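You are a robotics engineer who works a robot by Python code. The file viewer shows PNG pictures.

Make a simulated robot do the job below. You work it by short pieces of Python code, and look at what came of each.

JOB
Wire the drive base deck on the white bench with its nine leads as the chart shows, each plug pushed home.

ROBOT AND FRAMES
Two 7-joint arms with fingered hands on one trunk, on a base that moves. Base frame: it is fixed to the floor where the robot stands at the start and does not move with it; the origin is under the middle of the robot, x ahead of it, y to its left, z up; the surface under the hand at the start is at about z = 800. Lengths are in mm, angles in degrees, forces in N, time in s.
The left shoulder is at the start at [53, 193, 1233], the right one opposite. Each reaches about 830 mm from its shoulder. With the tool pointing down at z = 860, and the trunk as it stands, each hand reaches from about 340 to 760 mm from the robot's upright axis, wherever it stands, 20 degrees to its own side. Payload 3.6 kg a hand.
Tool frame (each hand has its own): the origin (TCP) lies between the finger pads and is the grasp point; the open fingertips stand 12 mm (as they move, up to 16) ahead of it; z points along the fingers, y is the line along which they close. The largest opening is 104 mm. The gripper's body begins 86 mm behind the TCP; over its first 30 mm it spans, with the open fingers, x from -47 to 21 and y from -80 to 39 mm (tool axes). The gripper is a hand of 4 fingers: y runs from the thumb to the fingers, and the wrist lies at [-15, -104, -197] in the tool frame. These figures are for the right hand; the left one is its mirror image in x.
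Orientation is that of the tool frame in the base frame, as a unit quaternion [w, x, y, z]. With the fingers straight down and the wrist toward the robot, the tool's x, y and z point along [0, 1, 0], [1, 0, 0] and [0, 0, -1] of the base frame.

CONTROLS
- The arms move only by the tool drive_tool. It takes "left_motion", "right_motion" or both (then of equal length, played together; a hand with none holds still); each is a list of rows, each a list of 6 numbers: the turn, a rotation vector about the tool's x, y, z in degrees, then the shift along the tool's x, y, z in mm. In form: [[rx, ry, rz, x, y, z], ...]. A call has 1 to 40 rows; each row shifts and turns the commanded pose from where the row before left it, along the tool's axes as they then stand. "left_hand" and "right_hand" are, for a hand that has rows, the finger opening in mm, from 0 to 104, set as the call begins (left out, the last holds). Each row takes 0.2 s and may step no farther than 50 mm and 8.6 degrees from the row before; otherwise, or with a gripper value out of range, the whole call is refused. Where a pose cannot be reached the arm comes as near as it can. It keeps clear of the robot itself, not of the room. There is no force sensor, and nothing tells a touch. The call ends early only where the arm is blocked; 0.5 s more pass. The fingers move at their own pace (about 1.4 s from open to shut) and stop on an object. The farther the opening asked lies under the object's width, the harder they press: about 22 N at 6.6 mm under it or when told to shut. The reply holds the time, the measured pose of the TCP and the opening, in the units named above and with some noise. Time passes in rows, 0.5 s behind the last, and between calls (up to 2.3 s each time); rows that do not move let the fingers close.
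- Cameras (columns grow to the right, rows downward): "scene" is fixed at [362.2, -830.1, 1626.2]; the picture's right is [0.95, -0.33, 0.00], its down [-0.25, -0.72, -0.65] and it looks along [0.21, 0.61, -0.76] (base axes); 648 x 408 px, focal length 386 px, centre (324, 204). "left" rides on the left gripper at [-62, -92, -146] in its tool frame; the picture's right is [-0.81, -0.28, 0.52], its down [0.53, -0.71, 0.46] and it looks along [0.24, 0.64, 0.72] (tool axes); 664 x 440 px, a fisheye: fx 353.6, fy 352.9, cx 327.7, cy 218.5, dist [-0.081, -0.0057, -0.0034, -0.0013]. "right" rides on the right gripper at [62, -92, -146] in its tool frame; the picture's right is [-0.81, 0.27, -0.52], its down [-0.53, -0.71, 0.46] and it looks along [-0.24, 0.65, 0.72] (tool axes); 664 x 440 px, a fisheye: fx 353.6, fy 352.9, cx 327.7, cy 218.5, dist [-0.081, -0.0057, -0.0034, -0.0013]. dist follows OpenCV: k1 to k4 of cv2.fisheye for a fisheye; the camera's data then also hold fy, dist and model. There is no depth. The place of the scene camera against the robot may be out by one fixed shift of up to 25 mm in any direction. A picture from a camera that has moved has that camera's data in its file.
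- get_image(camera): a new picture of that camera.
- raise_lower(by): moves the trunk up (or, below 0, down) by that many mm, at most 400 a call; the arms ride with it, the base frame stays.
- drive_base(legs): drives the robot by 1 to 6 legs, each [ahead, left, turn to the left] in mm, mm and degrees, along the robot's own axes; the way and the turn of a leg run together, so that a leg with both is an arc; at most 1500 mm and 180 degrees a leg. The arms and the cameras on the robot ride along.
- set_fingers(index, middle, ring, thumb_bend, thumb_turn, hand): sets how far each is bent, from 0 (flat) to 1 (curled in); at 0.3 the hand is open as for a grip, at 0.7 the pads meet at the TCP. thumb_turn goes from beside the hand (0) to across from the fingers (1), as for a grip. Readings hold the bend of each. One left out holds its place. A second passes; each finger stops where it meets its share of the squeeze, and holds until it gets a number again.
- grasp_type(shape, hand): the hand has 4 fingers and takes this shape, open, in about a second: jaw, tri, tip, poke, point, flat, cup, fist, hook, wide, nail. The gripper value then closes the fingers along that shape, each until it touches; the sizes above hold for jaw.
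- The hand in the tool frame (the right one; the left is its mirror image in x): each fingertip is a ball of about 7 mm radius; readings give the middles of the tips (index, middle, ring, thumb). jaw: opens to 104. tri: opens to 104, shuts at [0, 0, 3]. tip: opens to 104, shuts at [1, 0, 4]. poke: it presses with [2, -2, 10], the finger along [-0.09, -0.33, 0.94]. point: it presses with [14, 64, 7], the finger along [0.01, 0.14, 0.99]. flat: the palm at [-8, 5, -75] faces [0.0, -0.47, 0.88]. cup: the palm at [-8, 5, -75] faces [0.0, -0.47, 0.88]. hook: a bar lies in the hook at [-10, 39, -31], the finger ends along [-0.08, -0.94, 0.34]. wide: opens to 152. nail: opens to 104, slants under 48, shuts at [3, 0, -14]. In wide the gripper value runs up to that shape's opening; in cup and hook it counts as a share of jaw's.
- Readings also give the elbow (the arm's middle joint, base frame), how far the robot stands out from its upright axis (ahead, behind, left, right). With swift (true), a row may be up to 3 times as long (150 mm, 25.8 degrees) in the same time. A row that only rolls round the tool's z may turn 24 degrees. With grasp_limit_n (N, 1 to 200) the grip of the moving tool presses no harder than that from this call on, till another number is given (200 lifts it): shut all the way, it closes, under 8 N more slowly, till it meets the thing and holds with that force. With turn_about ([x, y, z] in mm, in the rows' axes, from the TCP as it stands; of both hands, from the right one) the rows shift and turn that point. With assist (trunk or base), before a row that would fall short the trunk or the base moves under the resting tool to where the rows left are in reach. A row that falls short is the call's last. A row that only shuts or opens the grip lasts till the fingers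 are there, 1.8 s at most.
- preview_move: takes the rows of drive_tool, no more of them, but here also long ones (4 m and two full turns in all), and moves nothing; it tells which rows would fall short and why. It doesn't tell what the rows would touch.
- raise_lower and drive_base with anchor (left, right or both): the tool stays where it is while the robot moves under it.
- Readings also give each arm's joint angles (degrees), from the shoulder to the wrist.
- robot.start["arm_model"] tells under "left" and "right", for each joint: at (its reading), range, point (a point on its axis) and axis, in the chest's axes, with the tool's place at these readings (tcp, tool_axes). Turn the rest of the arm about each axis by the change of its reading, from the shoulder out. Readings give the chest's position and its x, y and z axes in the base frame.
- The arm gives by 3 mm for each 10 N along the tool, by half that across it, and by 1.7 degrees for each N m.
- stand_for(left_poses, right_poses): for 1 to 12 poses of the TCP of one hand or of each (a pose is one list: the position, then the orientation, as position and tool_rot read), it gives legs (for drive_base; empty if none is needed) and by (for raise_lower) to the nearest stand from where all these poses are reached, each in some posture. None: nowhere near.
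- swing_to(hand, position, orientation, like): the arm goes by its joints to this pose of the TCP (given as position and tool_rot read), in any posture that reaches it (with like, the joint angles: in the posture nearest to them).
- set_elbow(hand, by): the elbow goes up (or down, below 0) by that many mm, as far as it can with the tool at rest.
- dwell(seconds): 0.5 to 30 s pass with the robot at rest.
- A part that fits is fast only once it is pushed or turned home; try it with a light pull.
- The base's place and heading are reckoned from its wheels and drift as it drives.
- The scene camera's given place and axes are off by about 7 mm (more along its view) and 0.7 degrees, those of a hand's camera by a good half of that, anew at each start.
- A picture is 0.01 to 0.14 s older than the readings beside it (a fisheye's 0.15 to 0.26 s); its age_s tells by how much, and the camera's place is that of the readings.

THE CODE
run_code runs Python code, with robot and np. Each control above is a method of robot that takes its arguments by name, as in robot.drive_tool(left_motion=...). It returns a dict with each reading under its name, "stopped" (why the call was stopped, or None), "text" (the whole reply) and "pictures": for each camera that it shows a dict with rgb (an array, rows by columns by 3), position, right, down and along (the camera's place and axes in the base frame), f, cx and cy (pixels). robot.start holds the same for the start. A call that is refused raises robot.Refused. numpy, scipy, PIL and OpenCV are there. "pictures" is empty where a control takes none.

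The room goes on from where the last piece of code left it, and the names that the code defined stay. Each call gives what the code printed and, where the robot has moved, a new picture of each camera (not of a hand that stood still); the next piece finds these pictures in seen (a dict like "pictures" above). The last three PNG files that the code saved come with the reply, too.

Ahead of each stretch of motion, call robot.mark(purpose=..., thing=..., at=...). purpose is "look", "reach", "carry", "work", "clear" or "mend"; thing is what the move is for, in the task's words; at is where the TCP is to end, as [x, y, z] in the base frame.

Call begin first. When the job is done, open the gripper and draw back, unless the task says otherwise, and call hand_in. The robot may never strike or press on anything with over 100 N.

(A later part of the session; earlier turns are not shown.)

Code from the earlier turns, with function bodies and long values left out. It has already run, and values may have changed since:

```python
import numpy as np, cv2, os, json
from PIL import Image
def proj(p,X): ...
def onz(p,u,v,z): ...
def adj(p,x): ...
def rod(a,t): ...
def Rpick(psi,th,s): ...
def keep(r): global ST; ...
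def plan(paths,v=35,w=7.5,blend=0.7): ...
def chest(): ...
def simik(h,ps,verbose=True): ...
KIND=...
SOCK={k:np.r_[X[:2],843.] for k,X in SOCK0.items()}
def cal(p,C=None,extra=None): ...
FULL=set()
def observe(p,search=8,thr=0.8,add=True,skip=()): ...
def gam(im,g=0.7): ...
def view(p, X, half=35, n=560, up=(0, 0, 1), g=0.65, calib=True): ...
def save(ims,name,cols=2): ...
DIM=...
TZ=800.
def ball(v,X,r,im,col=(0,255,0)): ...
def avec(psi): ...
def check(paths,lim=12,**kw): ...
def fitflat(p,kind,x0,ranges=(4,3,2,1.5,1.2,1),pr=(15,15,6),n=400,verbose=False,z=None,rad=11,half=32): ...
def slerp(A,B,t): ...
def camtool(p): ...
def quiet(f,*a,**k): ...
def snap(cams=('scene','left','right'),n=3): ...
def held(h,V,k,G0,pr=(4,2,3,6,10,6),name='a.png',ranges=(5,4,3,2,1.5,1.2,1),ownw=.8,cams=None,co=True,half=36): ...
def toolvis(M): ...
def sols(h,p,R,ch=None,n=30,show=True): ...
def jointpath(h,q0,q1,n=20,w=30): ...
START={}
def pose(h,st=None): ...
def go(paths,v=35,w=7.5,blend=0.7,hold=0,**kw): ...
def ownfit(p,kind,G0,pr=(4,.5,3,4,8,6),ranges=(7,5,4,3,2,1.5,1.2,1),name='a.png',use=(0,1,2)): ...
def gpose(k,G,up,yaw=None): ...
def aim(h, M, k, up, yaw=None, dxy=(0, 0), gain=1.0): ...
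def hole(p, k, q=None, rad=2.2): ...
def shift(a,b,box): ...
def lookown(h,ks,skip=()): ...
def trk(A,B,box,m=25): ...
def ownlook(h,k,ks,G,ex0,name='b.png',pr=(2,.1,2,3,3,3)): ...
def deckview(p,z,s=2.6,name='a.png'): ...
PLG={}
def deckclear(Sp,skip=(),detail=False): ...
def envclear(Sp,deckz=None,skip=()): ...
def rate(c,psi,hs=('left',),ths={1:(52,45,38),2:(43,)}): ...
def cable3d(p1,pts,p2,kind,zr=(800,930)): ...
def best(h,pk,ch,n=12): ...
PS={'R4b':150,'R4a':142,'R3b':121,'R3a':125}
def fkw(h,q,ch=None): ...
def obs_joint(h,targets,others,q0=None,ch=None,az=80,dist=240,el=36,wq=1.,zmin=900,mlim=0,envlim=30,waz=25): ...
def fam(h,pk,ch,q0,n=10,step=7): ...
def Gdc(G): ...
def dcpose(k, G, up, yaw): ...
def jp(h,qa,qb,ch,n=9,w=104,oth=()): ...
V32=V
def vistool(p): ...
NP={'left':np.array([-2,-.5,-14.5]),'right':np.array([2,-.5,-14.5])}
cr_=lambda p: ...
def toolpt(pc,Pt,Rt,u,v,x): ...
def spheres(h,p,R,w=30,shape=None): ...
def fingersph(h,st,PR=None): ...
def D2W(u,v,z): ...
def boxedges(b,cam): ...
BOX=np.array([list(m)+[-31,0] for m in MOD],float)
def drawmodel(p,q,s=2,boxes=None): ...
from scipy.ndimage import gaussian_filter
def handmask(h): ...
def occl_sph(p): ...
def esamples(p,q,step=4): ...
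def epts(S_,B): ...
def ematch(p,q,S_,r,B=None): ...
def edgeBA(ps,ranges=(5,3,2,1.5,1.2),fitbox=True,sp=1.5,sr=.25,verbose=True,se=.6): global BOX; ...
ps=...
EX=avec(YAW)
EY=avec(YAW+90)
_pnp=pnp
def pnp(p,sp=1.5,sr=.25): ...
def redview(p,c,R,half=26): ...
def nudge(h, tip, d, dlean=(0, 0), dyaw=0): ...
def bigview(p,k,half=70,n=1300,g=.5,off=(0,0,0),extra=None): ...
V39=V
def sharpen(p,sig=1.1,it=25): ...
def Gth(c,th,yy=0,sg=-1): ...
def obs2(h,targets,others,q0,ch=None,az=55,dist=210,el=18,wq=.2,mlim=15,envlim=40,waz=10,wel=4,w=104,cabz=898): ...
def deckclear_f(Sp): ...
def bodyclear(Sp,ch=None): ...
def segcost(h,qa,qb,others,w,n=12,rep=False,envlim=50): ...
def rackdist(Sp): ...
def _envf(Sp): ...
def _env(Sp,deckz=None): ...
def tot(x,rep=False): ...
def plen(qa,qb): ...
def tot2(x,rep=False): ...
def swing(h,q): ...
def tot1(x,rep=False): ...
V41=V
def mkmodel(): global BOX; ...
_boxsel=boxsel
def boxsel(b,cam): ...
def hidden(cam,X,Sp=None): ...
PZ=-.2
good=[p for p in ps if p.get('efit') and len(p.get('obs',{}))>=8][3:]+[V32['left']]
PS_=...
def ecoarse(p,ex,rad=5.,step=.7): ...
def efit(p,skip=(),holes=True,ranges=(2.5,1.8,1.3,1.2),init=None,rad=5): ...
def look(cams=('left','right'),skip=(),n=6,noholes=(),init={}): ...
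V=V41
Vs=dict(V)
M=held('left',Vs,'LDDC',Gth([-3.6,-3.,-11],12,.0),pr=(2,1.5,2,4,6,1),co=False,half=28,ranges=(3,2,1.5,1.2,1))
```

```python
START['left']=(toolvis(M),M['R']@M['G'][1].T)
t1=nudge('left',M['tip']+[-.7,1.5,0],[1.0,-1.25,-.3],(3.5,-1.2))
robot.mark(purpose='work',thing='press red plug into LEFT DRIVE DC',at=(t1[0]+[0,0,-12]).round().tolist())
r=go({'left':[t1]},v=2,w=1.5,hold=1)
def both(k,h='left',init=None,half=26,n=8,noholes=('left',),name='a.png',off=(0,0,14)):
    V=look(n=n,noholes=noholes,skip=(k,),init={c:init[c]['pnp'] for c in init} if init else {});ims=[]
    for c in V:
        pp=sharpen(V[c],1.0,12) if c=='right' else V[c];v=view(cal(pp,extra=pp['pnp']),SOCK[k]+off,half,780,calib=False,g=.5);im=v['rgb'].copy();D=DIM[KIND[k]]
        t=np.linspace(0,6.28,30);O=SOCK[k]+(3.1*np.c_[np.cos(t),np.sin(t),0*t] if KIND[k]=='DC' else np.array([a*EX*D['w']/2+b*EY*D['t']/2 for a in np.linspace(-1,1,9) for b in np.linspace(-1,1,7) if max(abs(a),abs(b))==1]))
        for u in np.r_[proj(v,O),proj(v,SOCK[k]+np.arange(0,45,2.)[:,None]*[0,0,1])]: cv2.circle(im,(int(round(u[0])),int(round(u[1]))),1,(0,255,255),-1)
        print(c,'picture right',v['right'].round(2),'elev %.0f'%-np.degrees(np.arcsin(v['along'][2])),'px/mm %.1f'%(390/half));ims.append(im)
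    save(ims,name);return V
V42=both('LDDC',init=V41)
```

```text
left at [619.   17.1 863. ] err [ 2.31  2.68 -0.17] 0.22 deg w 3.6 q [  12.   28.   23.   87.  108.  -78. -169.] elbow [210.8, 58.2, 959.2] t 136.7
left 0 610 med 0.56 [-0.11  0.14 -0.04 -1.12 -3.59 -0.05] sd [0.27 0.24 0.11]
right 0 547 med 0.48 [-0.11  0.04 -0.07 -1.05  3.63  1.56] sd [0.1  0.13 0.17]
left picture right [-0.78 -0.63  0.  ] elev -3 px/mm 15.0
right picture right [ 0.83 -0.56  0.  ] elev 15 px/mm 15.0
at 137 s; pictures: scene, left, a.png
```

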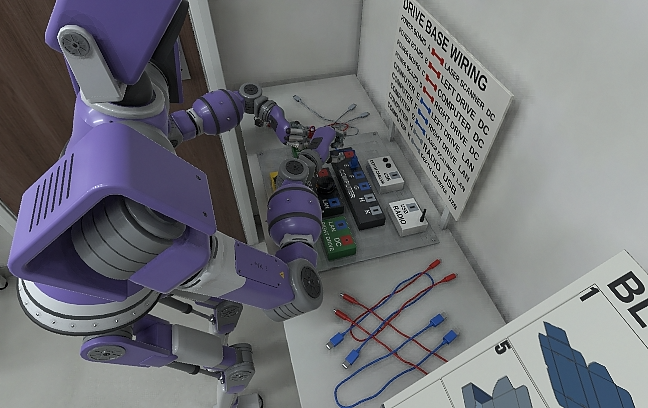

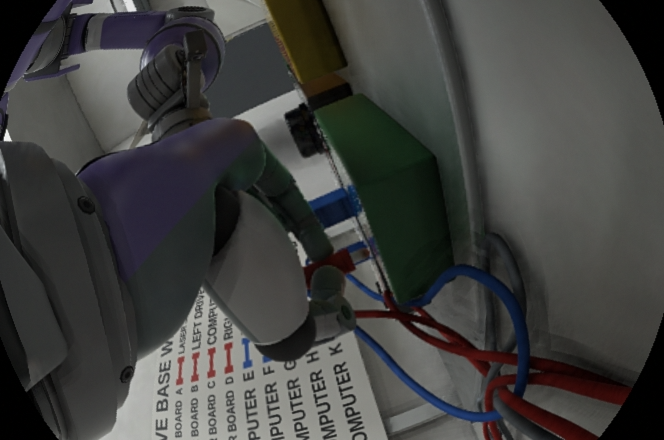

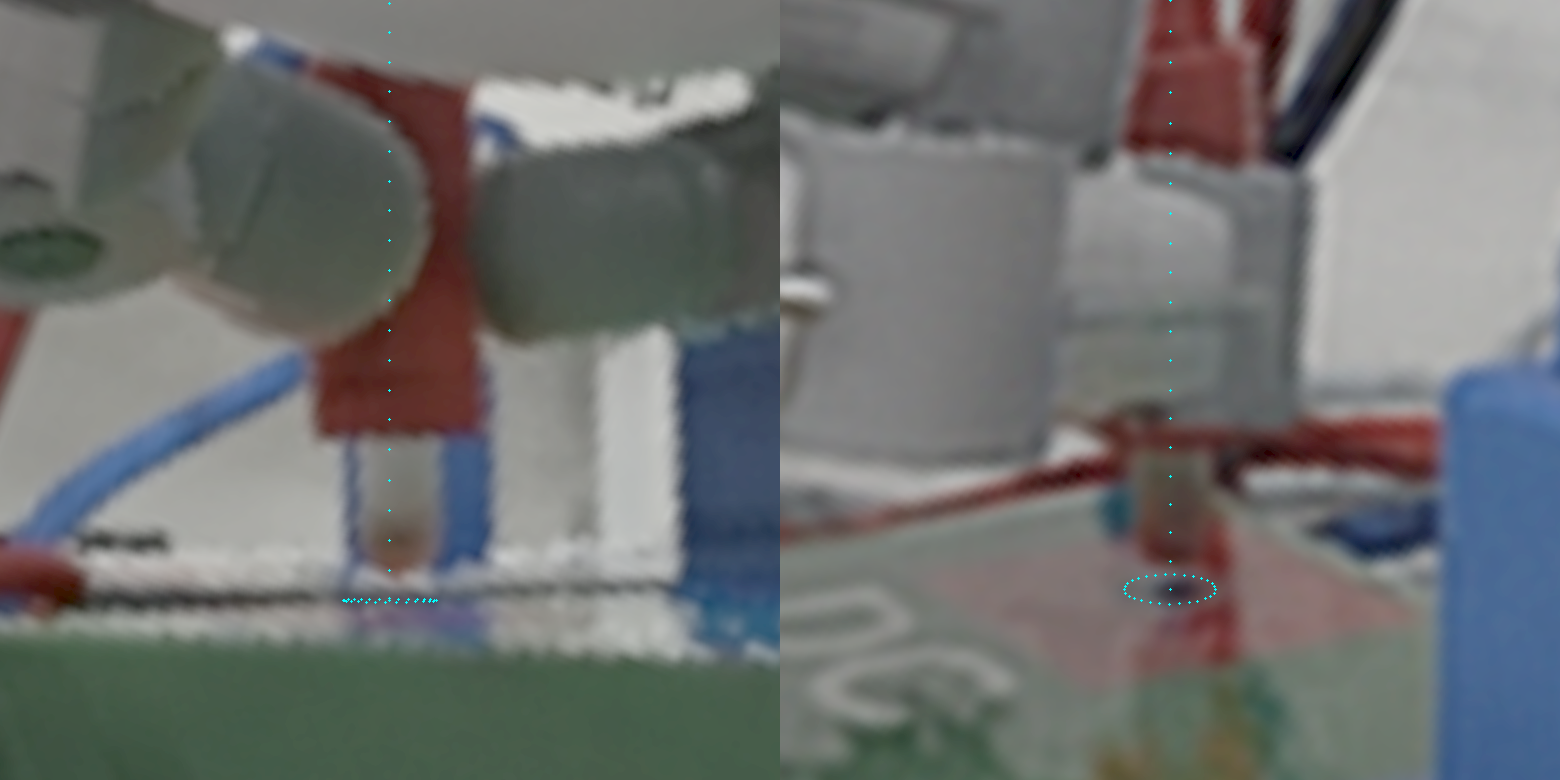

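```python
P_,R_=pose('left')
r=go({'left':[(P_+[0,0,-6],R_)]},v=2,hold=1);print(ST['left_fingertips'])
V43=both('LDDC',init=V42)
```

```text
left at [617.5  18.2 859.1] err [0.81 3.78 1.93] 0.31 deg w 3.3 q [  12.   28.   23.   86.  108.  -78. -170.] elbow [215.7, 56.2, 961.3] t 138.0
[[-3.7, 8.4, -13.0], [8.7, -2.5, -59.0], [25.5, -4.6, -65.2], [-2.0, -12.1, -16.0]]
left 0 707 med 0.59 [-0.18 -0.06  0.05 -0.46 -4.37 -0.68] sd [0.3  0.23 0.08]
right 0 545 med 0.48 [-0.12  0.01 -0.08 -1.07  3.67  1.51] sd [0.11 0.14 0.18]
left picture right [-0.78 -0.63  0.  ] elev -4 px/mm 15.0
right picture right [ 0.83 -0.56  0.  ] elev 15 px/mm 15.0
at 138 s; pictures: scene, left, a.png
```

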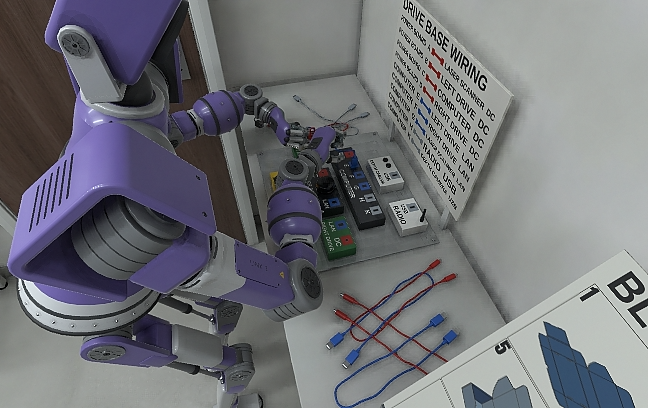

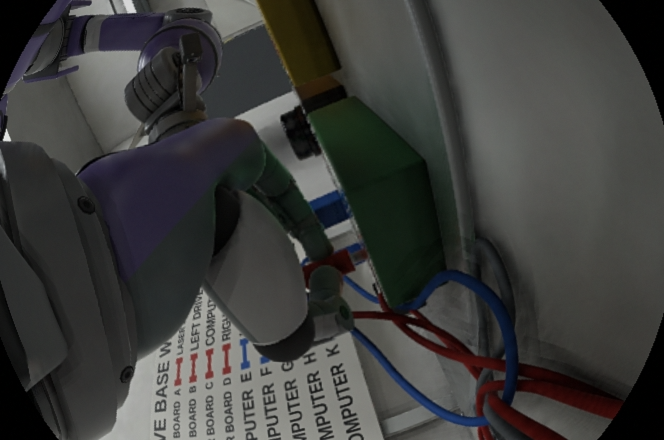

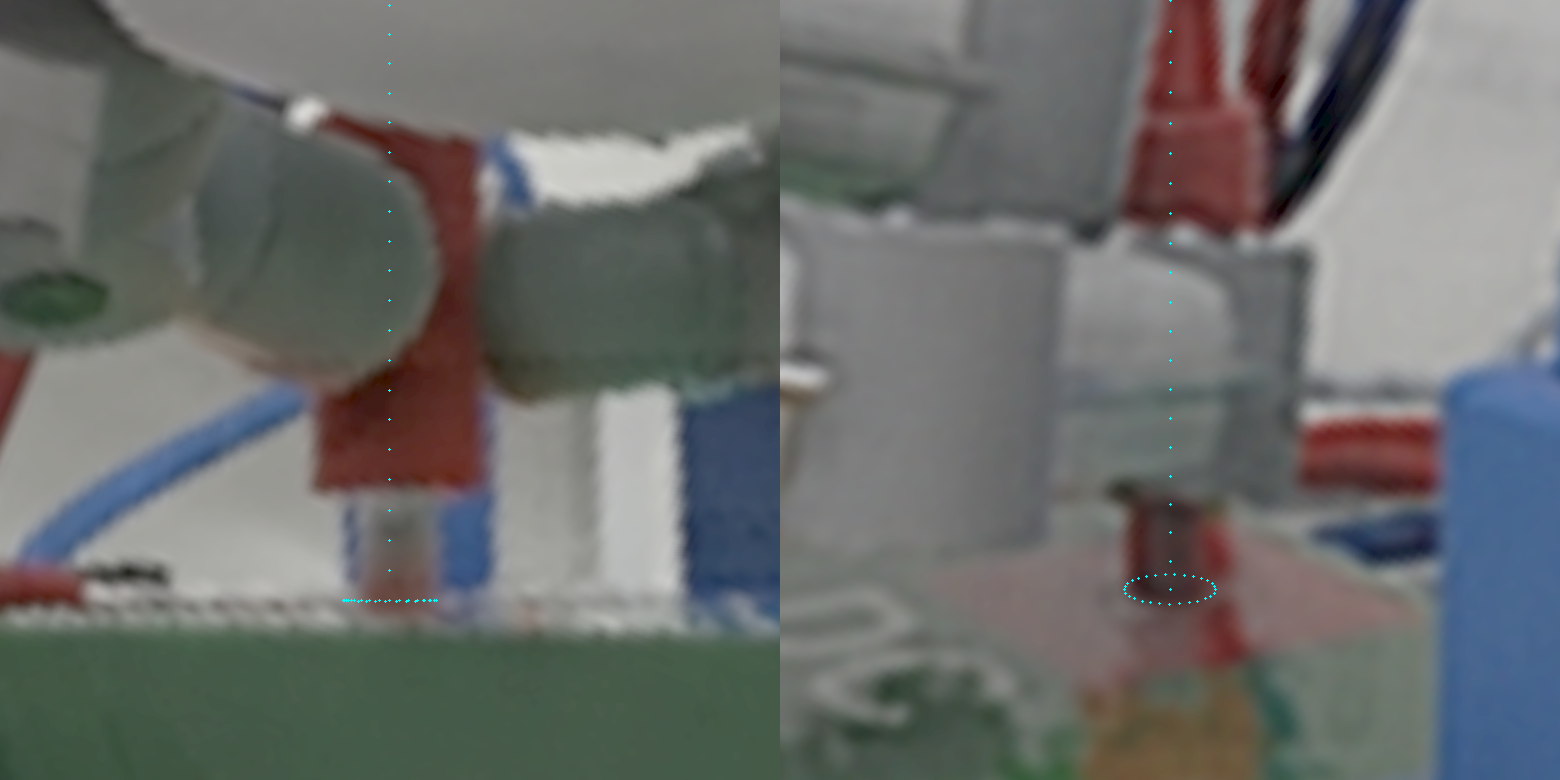

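```python
P_,R_=pose('left')
r=go({'left':[(P_+[0,0,-4],R_)]},v=2,hold=1);print(ST['left_fingertips'])
V44=both('LDDC',init=V42)
```

```text
left at [617.   16.4 856.3] err [0.31 1.98 3.13] 0.18 deg w 3.0 q [  12.   28.   23.   86.  108.  -78. -170.] elbow [214.4, 52.3, 958.8] t 139.1
[[-3.7, 8.4, -13.0], [8.7, -2.5, -59.0], [25.5, -4.6, -65.2], [-0.8, -12.0, -15.7]]
left 0 773 med 0.47 [-0.03  0.19  0.17 -1.97 -0.83  0.79] sd [0.3  0.23 0.09]
right 0 524 med 0.48 [-0.1   0.01 -0.02 -0.95  3.49  1.49] sd [0.1  0.14 0.17]
left picture right [-0.77 -0.63  0.  ] elev -5 px/mm 15.0
right picture right [ 0.83 -0.56  0.  ] elev 15 px/mm 15.0
at 139 s; pictures: scene, left, a.png
```

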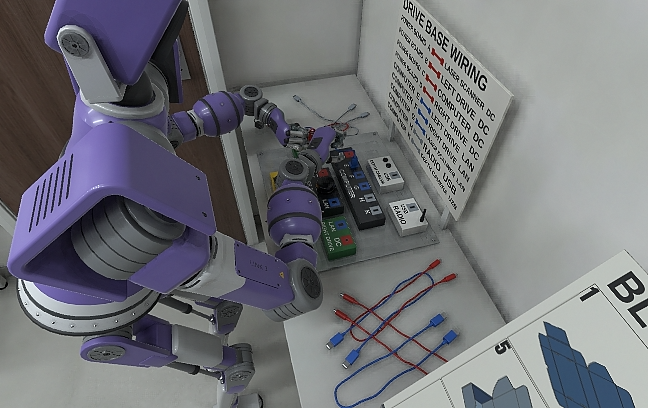

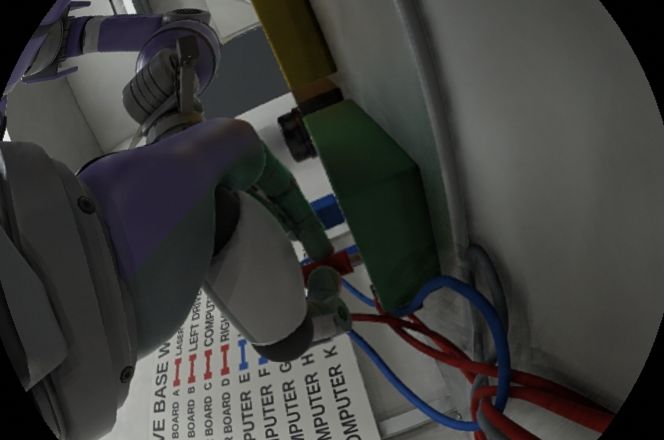

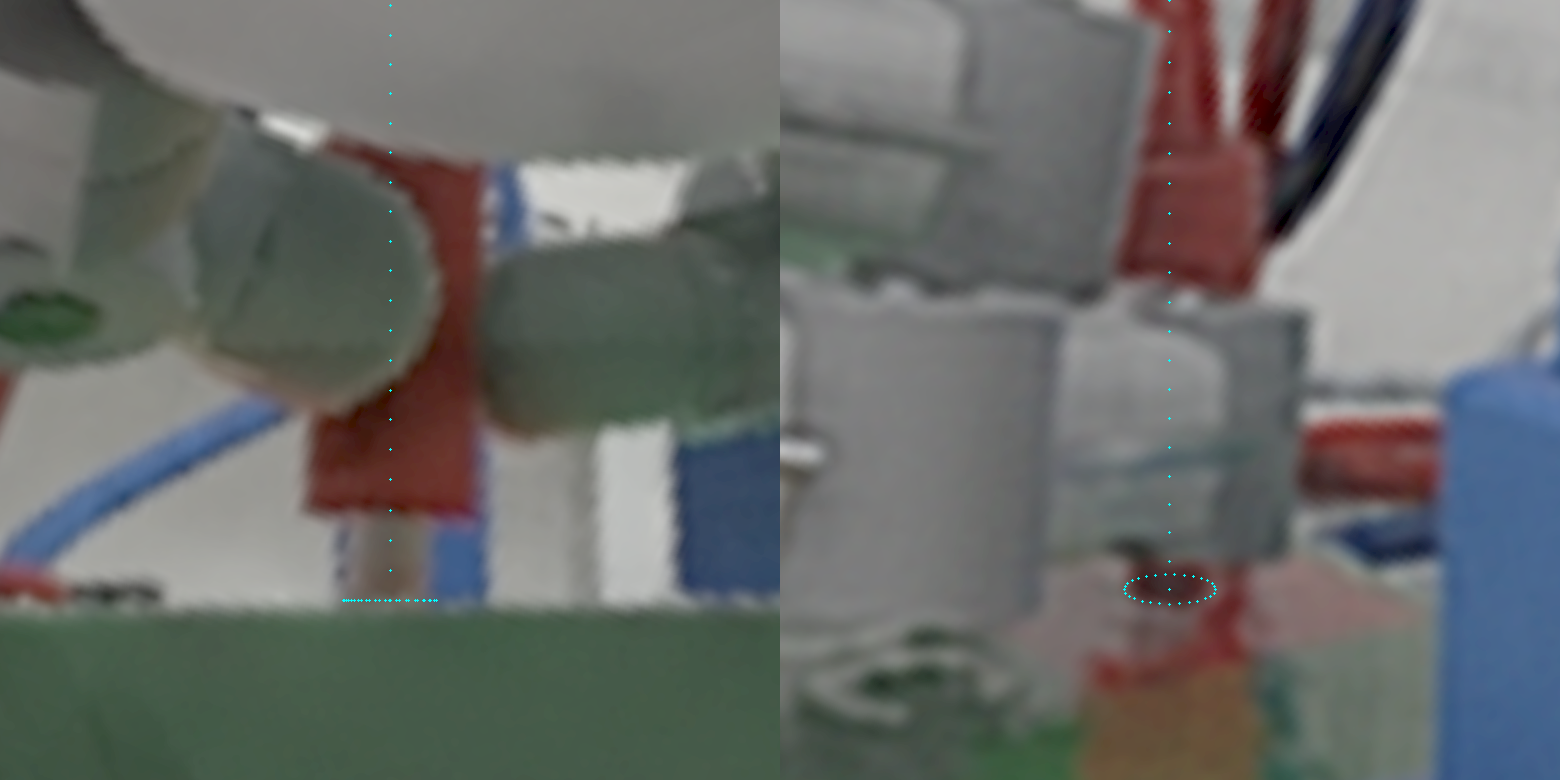

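```python
P_,R_=pose('left')
r=go({'left':[(P_+[0,0,-7.5],R_)]},v=2,hold=1);print(ST['left_fingertips'])
V45=both('LDDC',init={'left':V44['left'],'right':V42['right']})
```

```text
left at [618.5  16.6 849.4] err [1.81 2.18 3.73] 0.22 deg w 3.7 q [  12.   28.   23.   84.  108.  -78. -172.] elbow [216.9, 52.7, 959.9] t 140.6
[[-4.1, 7.4, -13.9], [8.7, -2.5, -59.0], [25.5, -4.6, -65.2], [-0.8, -12.0, -15.7]]
left 0 260 med 0.31 [-0.14  0.12 -0.18 -1.03 -2.94  0.35] sd [0.35 0.31 0.24]
right 0 514 med 0.45 [-0.19  0.01 -0.05 -0.33  4.14  0.98] sd [0.1  0.14 0.17]
left picture right [-0.78 -0.63  0.  ] elev -7 px/mm 15.0
right picture right [ 0.83 -0.56  0.  ] elev 15 px/mm 15.0
at 141 s; pictures: scene, left, a.png
```

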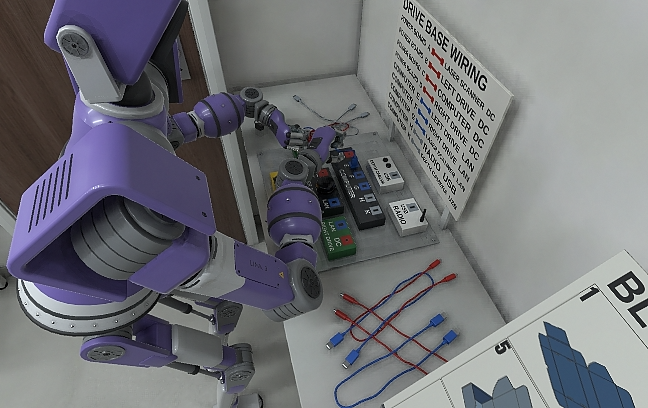

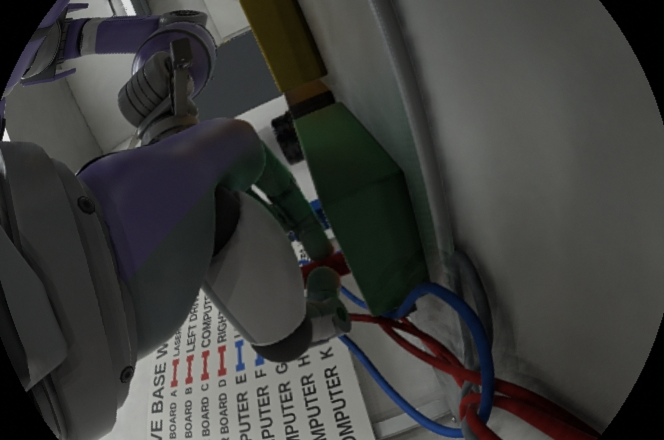

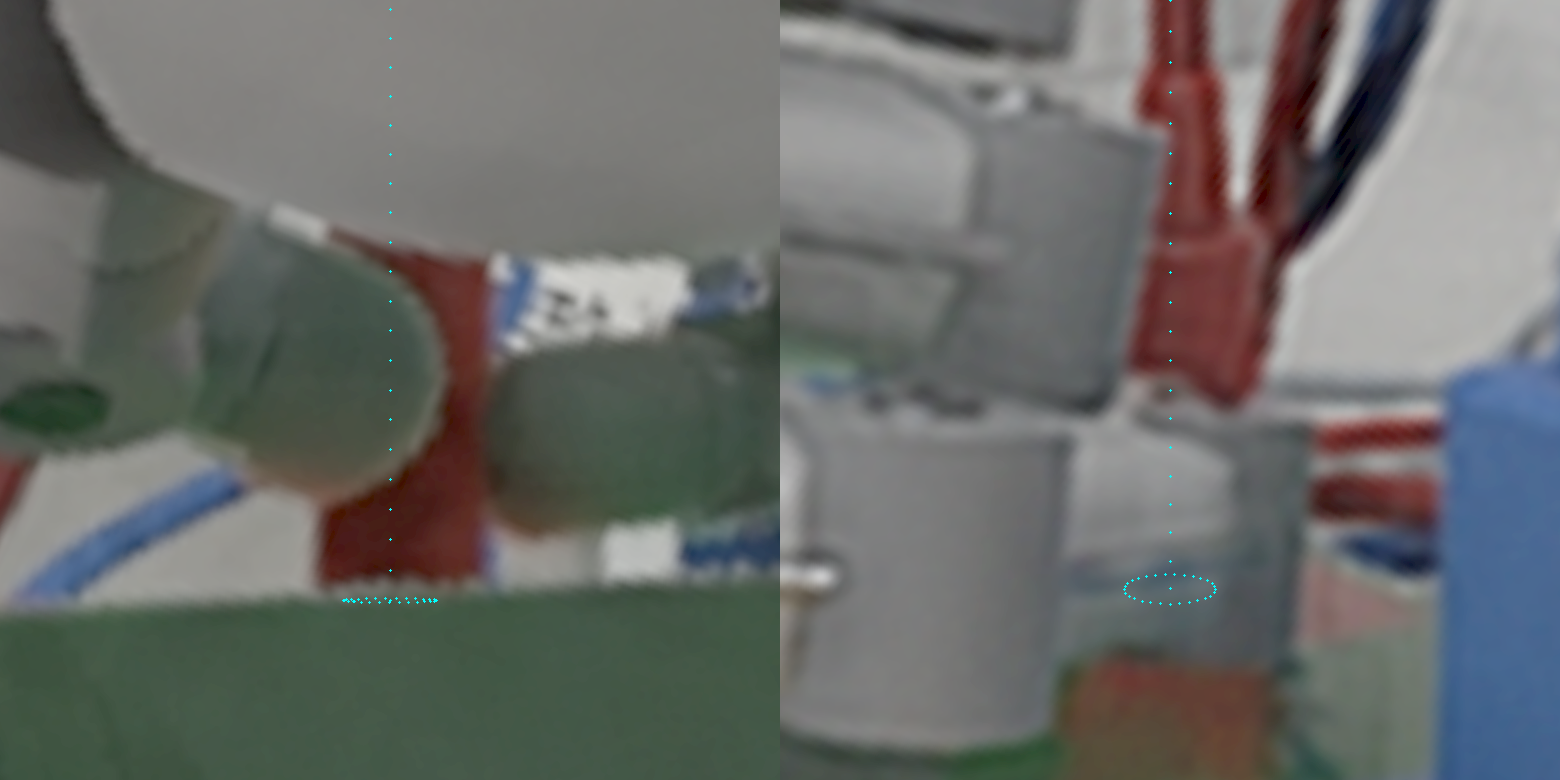

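```python
def plugshift(pa,pb,k,z0=20,z1=38,w=7,ex=None):
    ex=pa['pnp'] if ex is None else ex;qa=cal(pa,extra=ex);qb=dict(qa,rgb=pb['rgb']);c=SOCK[k]+[0,0,(z0+z1)/2];A,B=[view(q,c,24,480,calib=False,g=1)['rgb'].astype(np.float32) for q in (qa,qb)]
    hh=int((z1-z0)/2*10);T=A[240-hh:240+hh,240-w*10:240+w*10];R_=cv2.matchTemplate(B,T,cv2.TM_CCOEFF_NORMED);_,mx,_,loc=cv2.minMaxLoc(R_)
    return round((loc[0]-(240-w*10))/10,2),round(-(loc[1]-(240-hh))/10,2),round(mx,2)
P_,R_=pose('left')
r=go({'left':[(P_+[0,0,-2],R_)]},v=2,hold=1)
Va=snap(('right',),8);print('after press (right, up, score)',plugshift(V45['right'],Va['right'],'LDDC',w=5))
P_,R_=pose('left')
r=go({'left':[(P_+[0,0,7.5],R_)]},v=3,hold=1);print(ST['left_fingertips'])
Vb=snap(('right',),8);print('under pull',plugshift(V45['right'],Vb['right'],'LDDC',w=5))
save([view(dict(cal(V45['right'],extra=V45['right']['pnp']),rgb=sharpen(x,1,12)['rgb']),SOCK['LDDC']+[0,0,18],26,520,calib=False,g=.5)['rgb'] for x in (V45['right'],Va['right'],Vb['right'])],'a.png',3)
```

```text
left at [618.8  17.  849.2] err [2.11 2.58 5.53] 0.22 deg w 4.0 q [  13.   28.   23.   84.  108.  -79. -172.] elbow [216.0, 57.9, 955.8] t 141.5
after press (right, up, score) (-0.2, -0.2, 1.0)
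left at [618.3  17.7 850.7] err [ 1.61  3.28 -0.47] 0.34 deg w 3.8 q [  12.   28.   23.   85.  108.  -78. -171.] elbow [212.1, 53.9, 957.0] t 142.8
[[-4.1, 7.4, -13.9], [8.7, -2.5, -59.0], [25.5, -4.6, -65.2], [-3.0, -12.2, -15.6]]
under pull (-1.7, 1.3, 0.95)
at 143 s; pictures: scene, a.png
```

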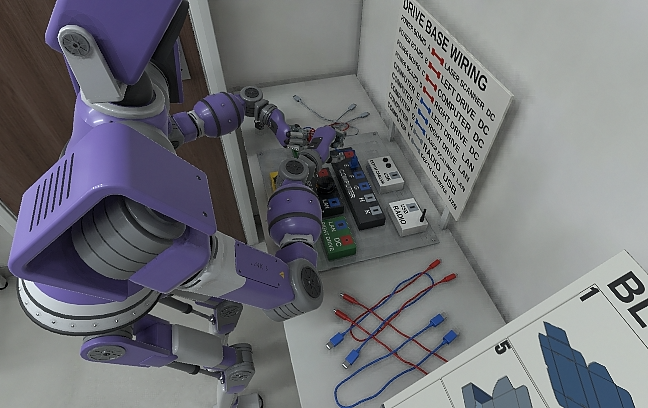

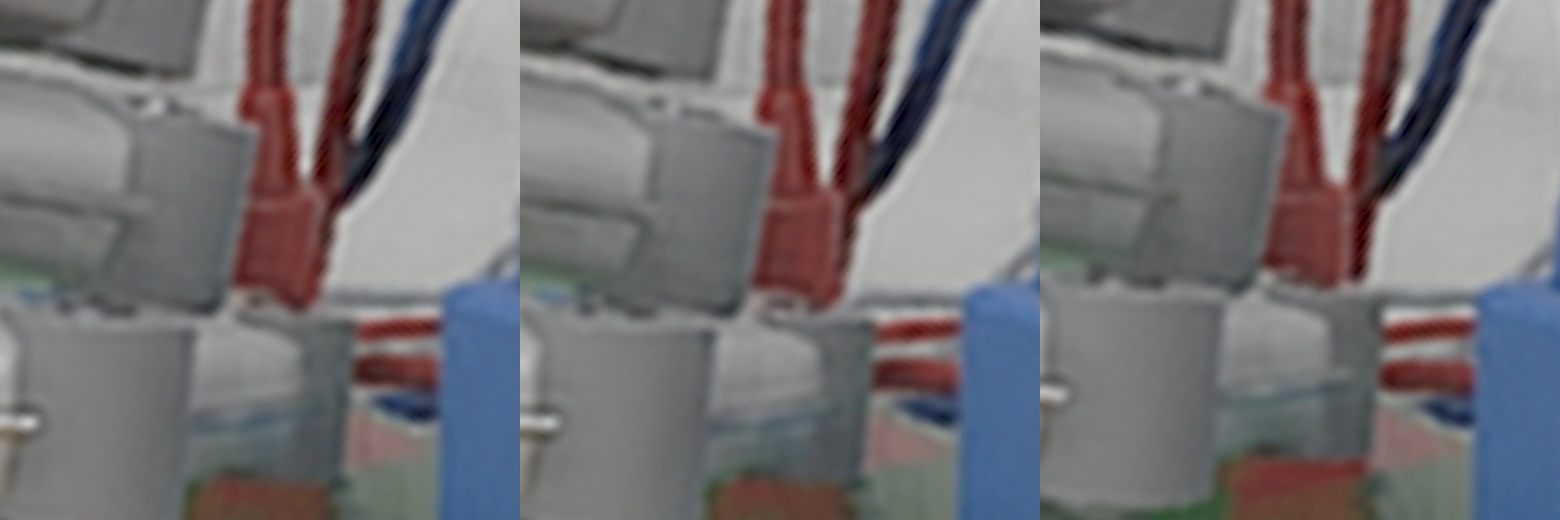

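```python
def npick(h,c,psi,th,opt=2,back=2.5,zb=None,roll=0):
    s=(1 if h=='right' else -1)*(1 if opt==1 else -1);R=Rpick(psi,th,s)
    if roll: R=rod(avec(psi),np.radians(roll))@R
    g=np.array(c,float)-back*avec(psi);g[2]=zb or TZ+7.3;return g-R@NP[h],R
def allsol(h,pk,ch,n=14):
    o=sols(h,*pk,ch=ch,n=n,show=False);o=[x for x in o if x[1][1]<85];out=[]
    for sg in (-1,1):
        oo=[x for x in o if x[1][5]*sg>0]
        if oo: b=max(oo,key=lambda x:min(x[0],x[3],40));out.append('m%.0f %s e%s c%d'%(b[0],b[1].round().astype(int).tolist(),b[2].round().astype(int).tolist(),b[3]))
    return ' | '.join(out) or 'none'
cp,C=chest()
for d in ((0,0),(0,60),(30,110)):
    for nm in ('R4a','R3b'):
        for th in (18,28): print(d,nm,th,allsol('left',npick('left',PLG[nm][0],PS[nm],th),(cp+[d[0],d[1],0],C)))
```

```text
(0, 0) R4a 18 m22 [93, 49, -125, 36, 132, -92, -145] e[439, 117, 1140] c119 | m20 [89, 51, -112, 36, -57, 95, 37] e[431, 121, 1132] c114
(0, 0) R4a 28 m14 [87, 39, -128, 19, 133, -101, -145] e[461, 74, 1104] c137 | m6 [89, 37, -141, 18, -36, 100, 33] e[463, 71, 1106] c138
(0, 0) R3b 18 m13 [77, 19, 82, 37, -85, -102, 159] e[468, 28, 1067] c121 | m20 [86, 55, -106, 37, -76, 95, 18] e[413, 136, 1131] c85
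(0, 0) R3b 28 m16 [90, 49, -122, 35, 110, -94, -156] e[435, 116, 1130] c116 | m10 [74, 50, -74, 35, -105, 105, 24] e[412, 120, 1098] c104
(0, 60) R4a 18 m17 [77, 56, -82, 56, 104, -98, -125] e[399, 199, 1117] c57 | m27 [94, 54, -116, 56, -56, 88, 50] e[424, 195, 1154] c63
(0, 60) R4a 28 m10 [76, 49, -79, 47, 97, -105, -122] e[422, 173, 1100] c88 | m22 [93, 47, -120, 47, -56, 93, 54] e[450, 167, 1140] c88
(0, 60) R3b 18 m5 [105, 53, -142, 58, 126, -82, -152] e[433, 195, 1183] c53 | m24 [91, 59, -112, 58, -73, 91, 33] e[403, 210, 1154] c51
(0, 60) R3b 28 m7 [69, 54, -69, 55, 77, -108, -140] e[389, 195, 1097] c54 | m23 [94, 53, -120, 55, -73, 92, 39] e[427, 192, 1150] c64
(30, 110) R4a 18 m3 [77, -10, 87, 75, -82, -110, 169] e[520, -20, 1052] c97 | m17 [97, -6, 119, 75, 70, 89, -9] e[562, 2, 1136] c140
(30, 110) R4a 28 m21 [99, 51, -126, 68, 125, -84, -114] e[468, 237, 1164] c18 | m10 [65, 53, -66, 68, -86, 105, 73] e[414, 243, 1086] c17
(30, 110) R3b 18 m15 [83, -8, 98, 77, -100, -92, 147] e[534, -5, 1072] c104 | m14 [74, -8, 86, 77, 91, 101, -34] e[512, -6, 1040] c97
(30, 110) R3b 28 m13 [74, -10, 86, 74, -95, -97, 156] e[510, -18, 1039] c88 | m15 [90, -8, 110, 74, 63, 81, -19] e[548, -9, 1101] c115
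at 143 s; pictures: none, as the robot has not moved
```

```python
P_,R_=pose('left');print(ST['left_position'])
robot.mark(purpose='clear',thing='red plug in LEFT DRIVE DC',at=(P_-R_[:,2]*30+[0,0,12]).round().tolist())
r=go({'left':[(P_+[0,0,-1],R_)]},v=2,hold=0)
r=keep(robot.drive_tool(left_motion=[[0]*6],left_hand=23));print(ST['left_gripper_width'],ST['left_fingertips'],ST['t'])
P_,R_=pose('left');Rn=rod(R_[:,1],np.radians(0))@R_
path={'left':[(P_-R_[:,2]*20+[0,0,3],R_),(P_-R_[:,2]*32+[0,0,26],R_)]}
SKIP={'LDDC'};check(path,v=12)
r=go(path,v=12,hold=1)
V46=both('LDDC',init={'left':V42['left'],'right':V42['right']})
```

```text
[618.3, 17.7, 850.7]
left at [618.4  17.7 850.8] err [1.71 3.28 0.63] 0.18 deg w 3.8 q [  12.   28.   23.   85.  108.  -79. -171.] elbow [212.1, 53.9, 957.0] t 143.5
23.2 [[-1.8, 18.2, -13.6], [8.5, -4.6, -48.7], [25.5, -7.5, -57.0], [-1.7, -19.4, -15.5]] 144.8
left max err 0.2 q end [   8.   25.   31.   94.  106.  -83. -165.] elbow [190.  44. 956.] wrist [444. 183. 950.]
  clear {'left': 185, 'door': 90, 'back': 276, 'chart': 235, 'poster': 667, 'bench': 3, 'deck': 3} q6 max 83 worst elbow y 206
rows 7 between arms 84
left at [589.7  26.2 885.7] err [2.27 1.91 1.14] 0.28 deg w 23.4 q [   6.   29.   28.   94.  110.  -79. -166.] elbow [180.7, 57.4, 968.0] t 146.6
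left 0 588 med 0.49 [ 0.17  0.3  -0.05 -1.21 -1.99  0.96] sd [0.26 0.23 0.18]
right 0 564 med 0.48 [-0.08  0.01 -0.08 -0.54  3.83  1.74] sd [0.1  0.12 0.17]
left picture right [-0.72 -0.69  0.  ] elev 5 px/mm 15.0
right picture right [ 0.83 -0.56  0.  ] elev 15 px/mm 15.0
at 147 s; pictures: scene, left, a.png
```

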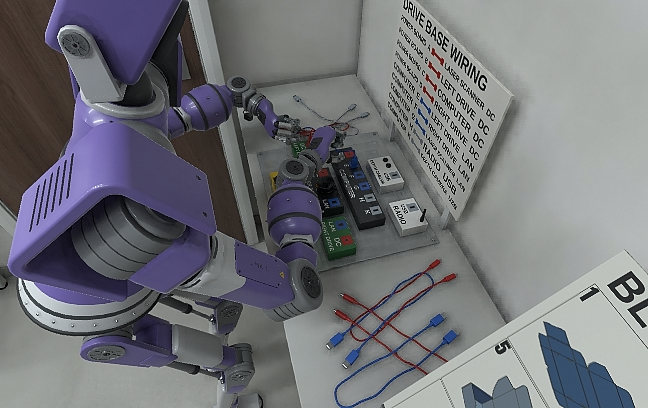

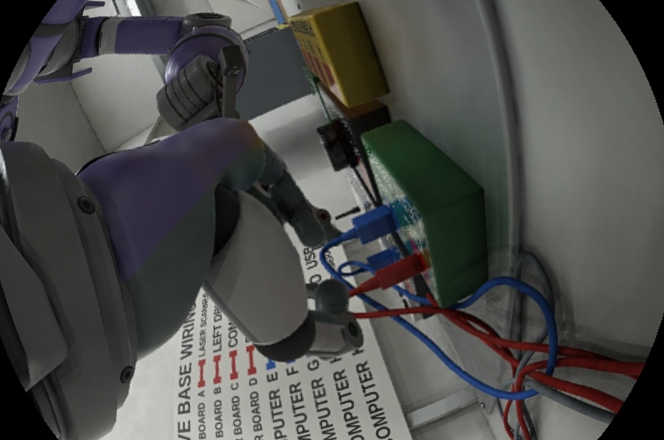

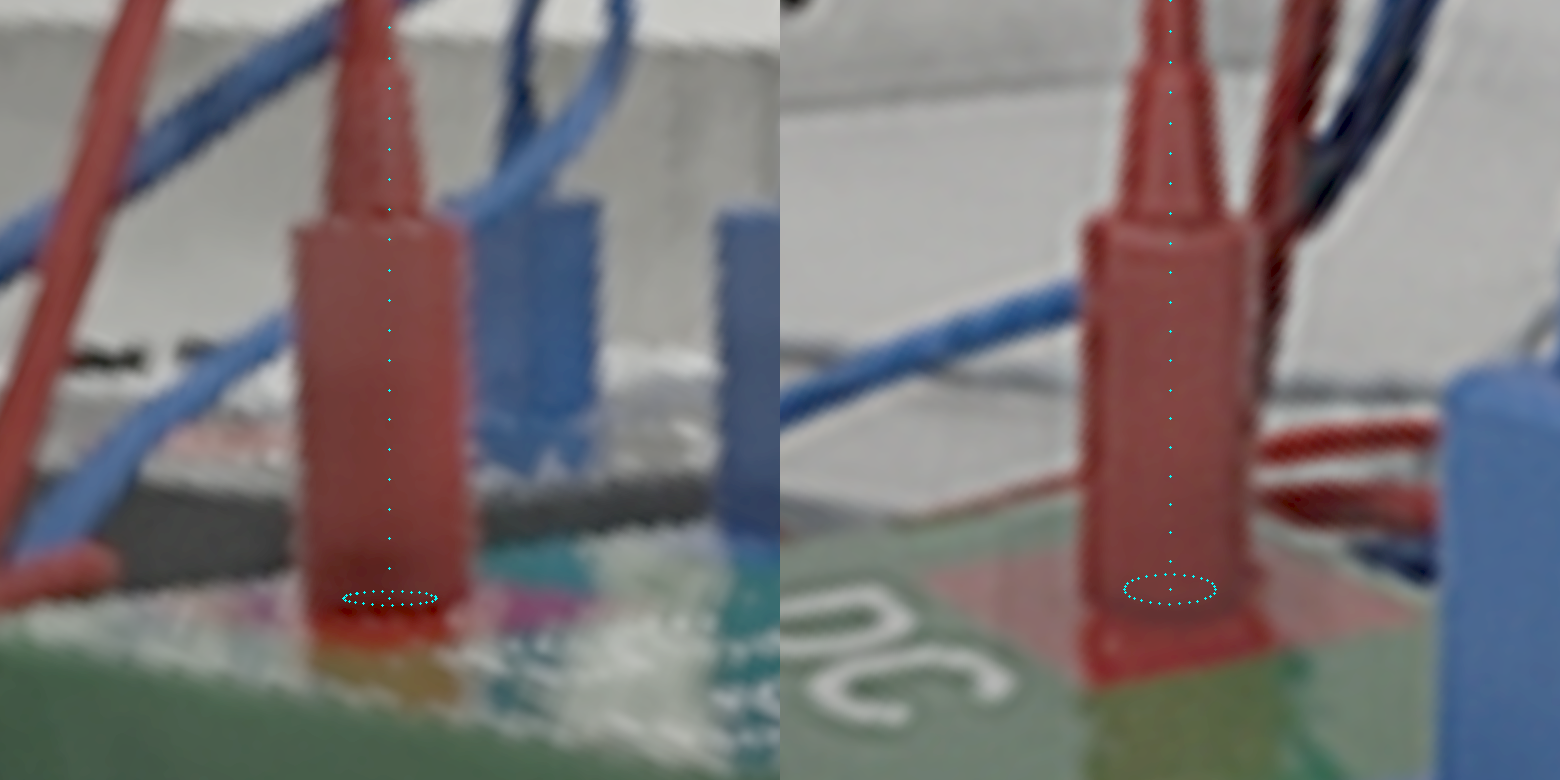

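```python
FULL.add('LDDC');SKIP=set();mkmodel()
TH=22
pk=npick('left',PLG['R4a'][0],142,TH);hov=(pk[0]+[0,0,55],pk[1]);P_,R_=pose('left')
path={'left':[(P_+[-35,35,30],slerp(R_,pk[1],.25)),hov]}
print(check(path,v=25,w=6))
m,ps_=plan(path,v=25,w=6);o=simik('left',ps_['left'])
for x in o[::2]: print(x[0].round(),round(x[1],1),x[2][3].round())
print(robot.preview_move(**m)['text'])
```

```text
left max err 0.2 q end [  75.   56.  -64.   48.   90. -113. -131.] elbow [ 398.  142. 1121.] wrist [ 660.  220. 1027.]
  clear {'left': 123, 'door': 27, 'back': 195, 'chart': 210, 'poster': 681, 'bench': 40, 'deck': 25} q6 max 113 worst elbow y 212
rows 19 between arms 87
True
left max err 0.2 q end [  75.   56.  -64.   48.   90. -113. -131.] elbow [ 398.  142. 1121.] wrist [ 660.  220. 1027.]
[   6.   28.   28.   94.  110.  -79. -166.] 0.0 [183.  60. 966.]
[   4.   32.   29.   97.  109.  -79. -160.] 0.0 [178.  77. 978.]
[   1.   40.   30.  102.  107.  -81. -148.] 0.0 [ 176.  112. 1007.]
[   1.   48.   29.  102.  105.  -85. -138.] 0.0 [ 187.  142. 1037.]
[   5.   56.   22.   97.  104.  -88. -133.] 0.0 [ 212.  164. 1065.]
[  14.   63.   10.   92.  103.  -92. -129.] 0.0 [ 243.  178. 1089.]
[  28.   65.   -5.   84.   99.  -99. -126.] 0.0 [ 278.  180. 1099.]
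[  42.   62.  -17.   75.   91. -109. -125.] 0.0 [ 314.  169. 1094.]
[  57.   60.  -36.   63.   87. -113. -126.] 0.1 [ 352.  159. 1104.]
[  74.   57.  -62.   49.   90. -113. -130.] 0.1 [ 394.  144. 1120.]
every row is in reach
left fingertips at the last pose, as now bent (base frame): [[519.0, 177.0, 864.0], [551.0, 181.0, 892.0], [567.0, 172.0, 893.0], [542.0, 207.0, 866.0]]
at 147 s; pictures: scene
```

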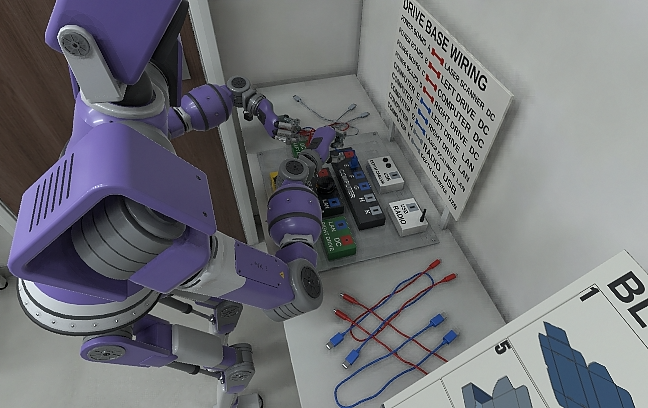

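```python
robot.mark(purpose='reach',thing='red lead plug for POWER BOARD B',at=pk[0].round().tolist())
r=go(path,v=25,w=6,hold=1)
V=snap(('left',),5);p=V['left'];V47=V
Image.fromarray(gam(p['rgb'],.7)).resize((1328,880),Image.LANCZOS).save('a.png')
```

```text
left at [528.  193.2 850.2] err [1.12 1.52 0.65] 0.37 deg w 23.4 q [  73.   55.  -58.   48.   86. -115. -131.] elbow [397.8, 137.7, 1110.7] t 151.0
at 151 s; pictures: scene, left, a.png
```

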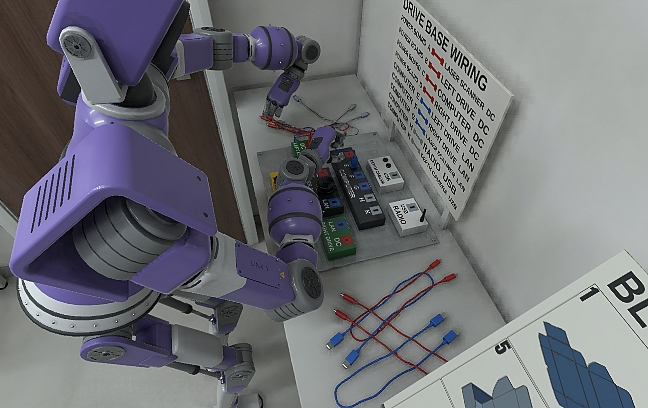

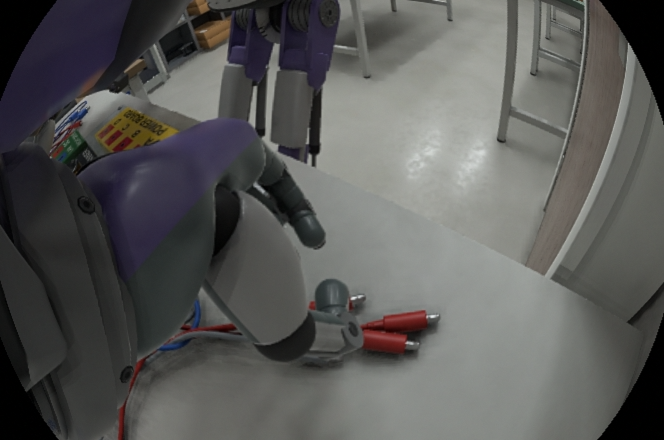

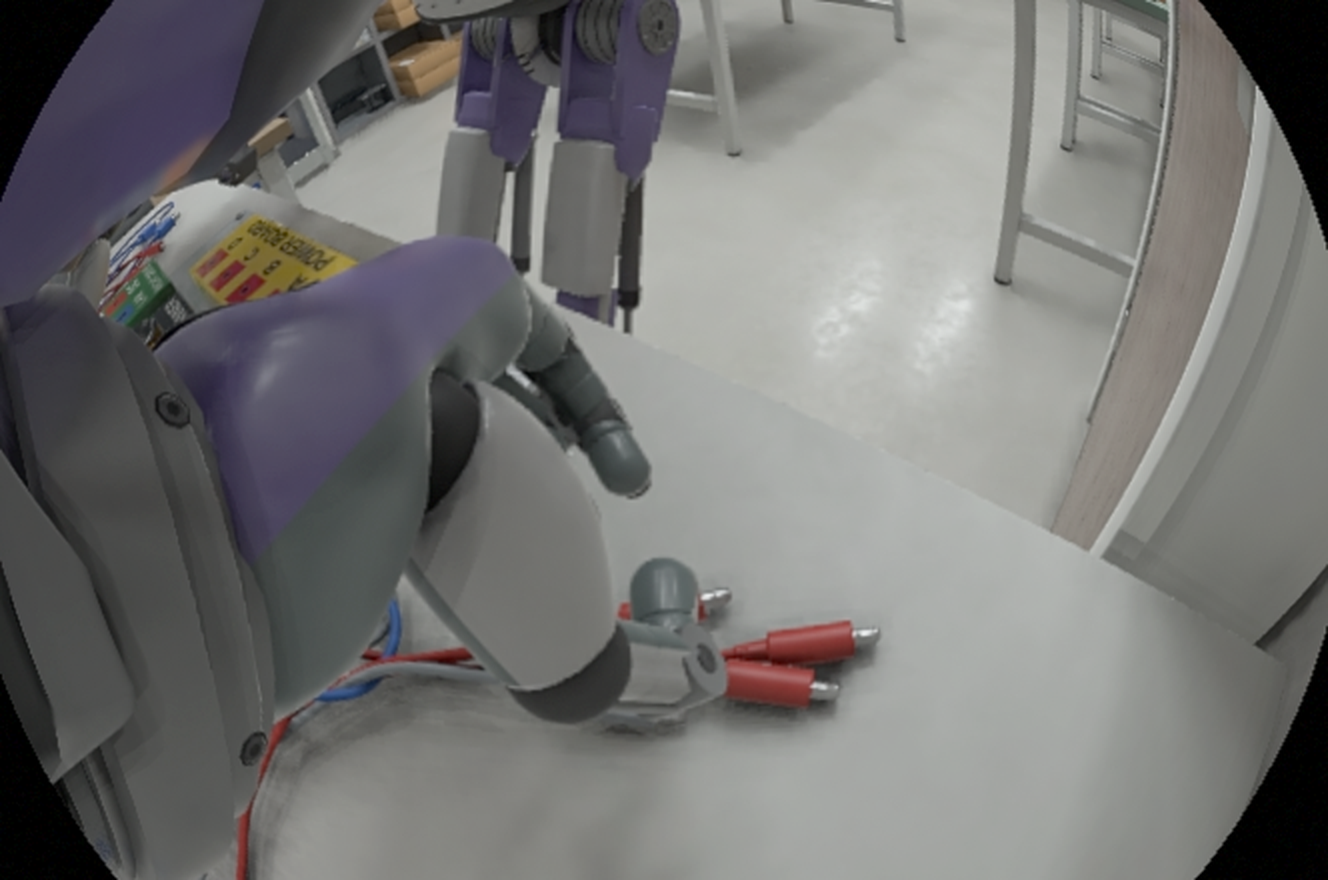

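```python
pc=cal(p)
for nm,uv in (('R4a tip',(365,298)),('R4a',(333,303)),('R3b',(404,322)),('R3b tip',(439,317)),('R3a',(383,341)),('R3a tip',(419,346))): print(nm,onz(pc,*uv,807).round(1))
ims=[]
for nm,x0 in (('R3b',(*onz(pc,404,322,807)[:2],130)),('R3a',(*onz(pc,383,341,807)[:2],115))):
    x,im,c=fitflat(p,'DC',x0,rad=3,n=500,half=30,pr=(15,15,15));print(nm,x);ims.append(im)
ims.append(view(p,onz(pc,335,303,807),30,500)['rgb'])
save(ims,'a.png',3)
```

```text
R4a tip [515.  202.6 807. ]
R4a [528.3 186.9 807. ]
R3b [517.4 232.6 807. ]
R3b tip [504.2 250.4 807. ]
R3a [534.3 228.  807. ]
R3a tip [526.7 248.7 807. ]
R3b [516.92 233.16 127.04]
R3a [533.92 229.08 111.01]
at 151 s; pictures: a.png
```

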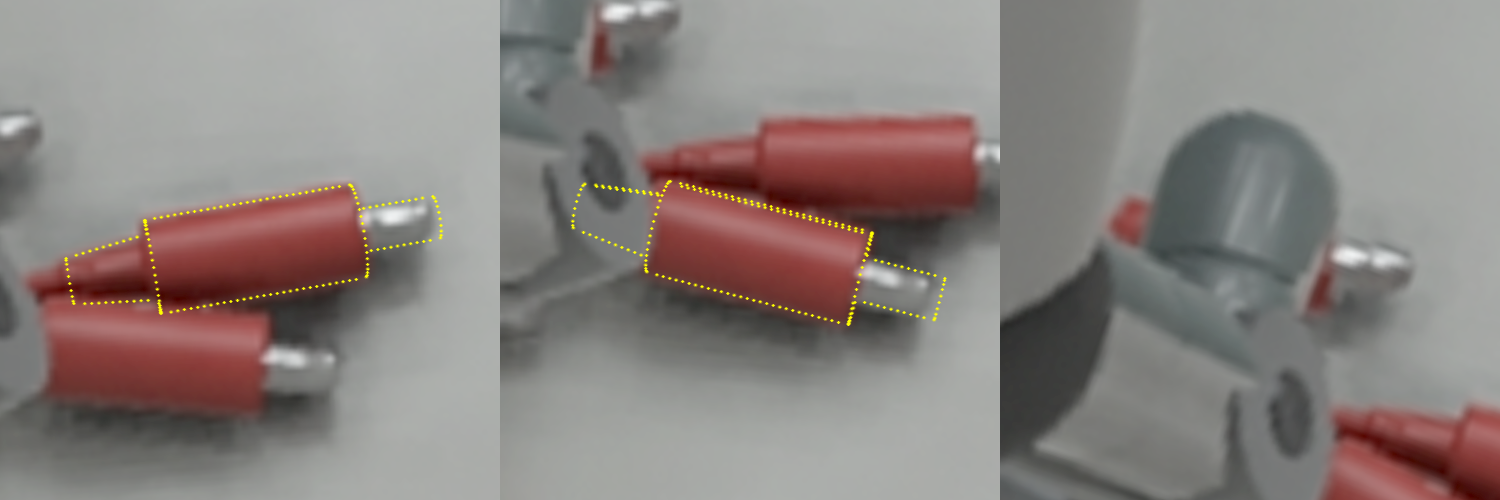

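```python
Vs_=snap(('scene',),10);s_=Vs_['scene']
v=view(sharpen(s_,.7,15),[560,195,806],75,900,g=.7);im=v['rgb'].copy()
pk=npick('left',(528.5,186.5,807),134,TH)
for s in spheres('left',*pk,22)[[0,1,2,4,6,7,8]]: ball(v,s[:3],s[3],im);print(s.round())
v2=view(p,[545,205,806],60,900,g=.7);im2=v2['rgb'].copy()
for s in spheres('left',*pk,22)[[0,1,2,4]]: ball(v2,s[:3],s[3],im2)
save([im,im2],'a.png')
```

```text
[543. 197. 809.   8.]
[517. 172. 809.   8.]
[557. 210. 807.   9.]
[506. 161. 812.   8.]
[530. 159. 822.  11.]
[532. 139. 817.   8.]
[549. 155. 819.   8.]
at 151 s; pictures: a.png
```

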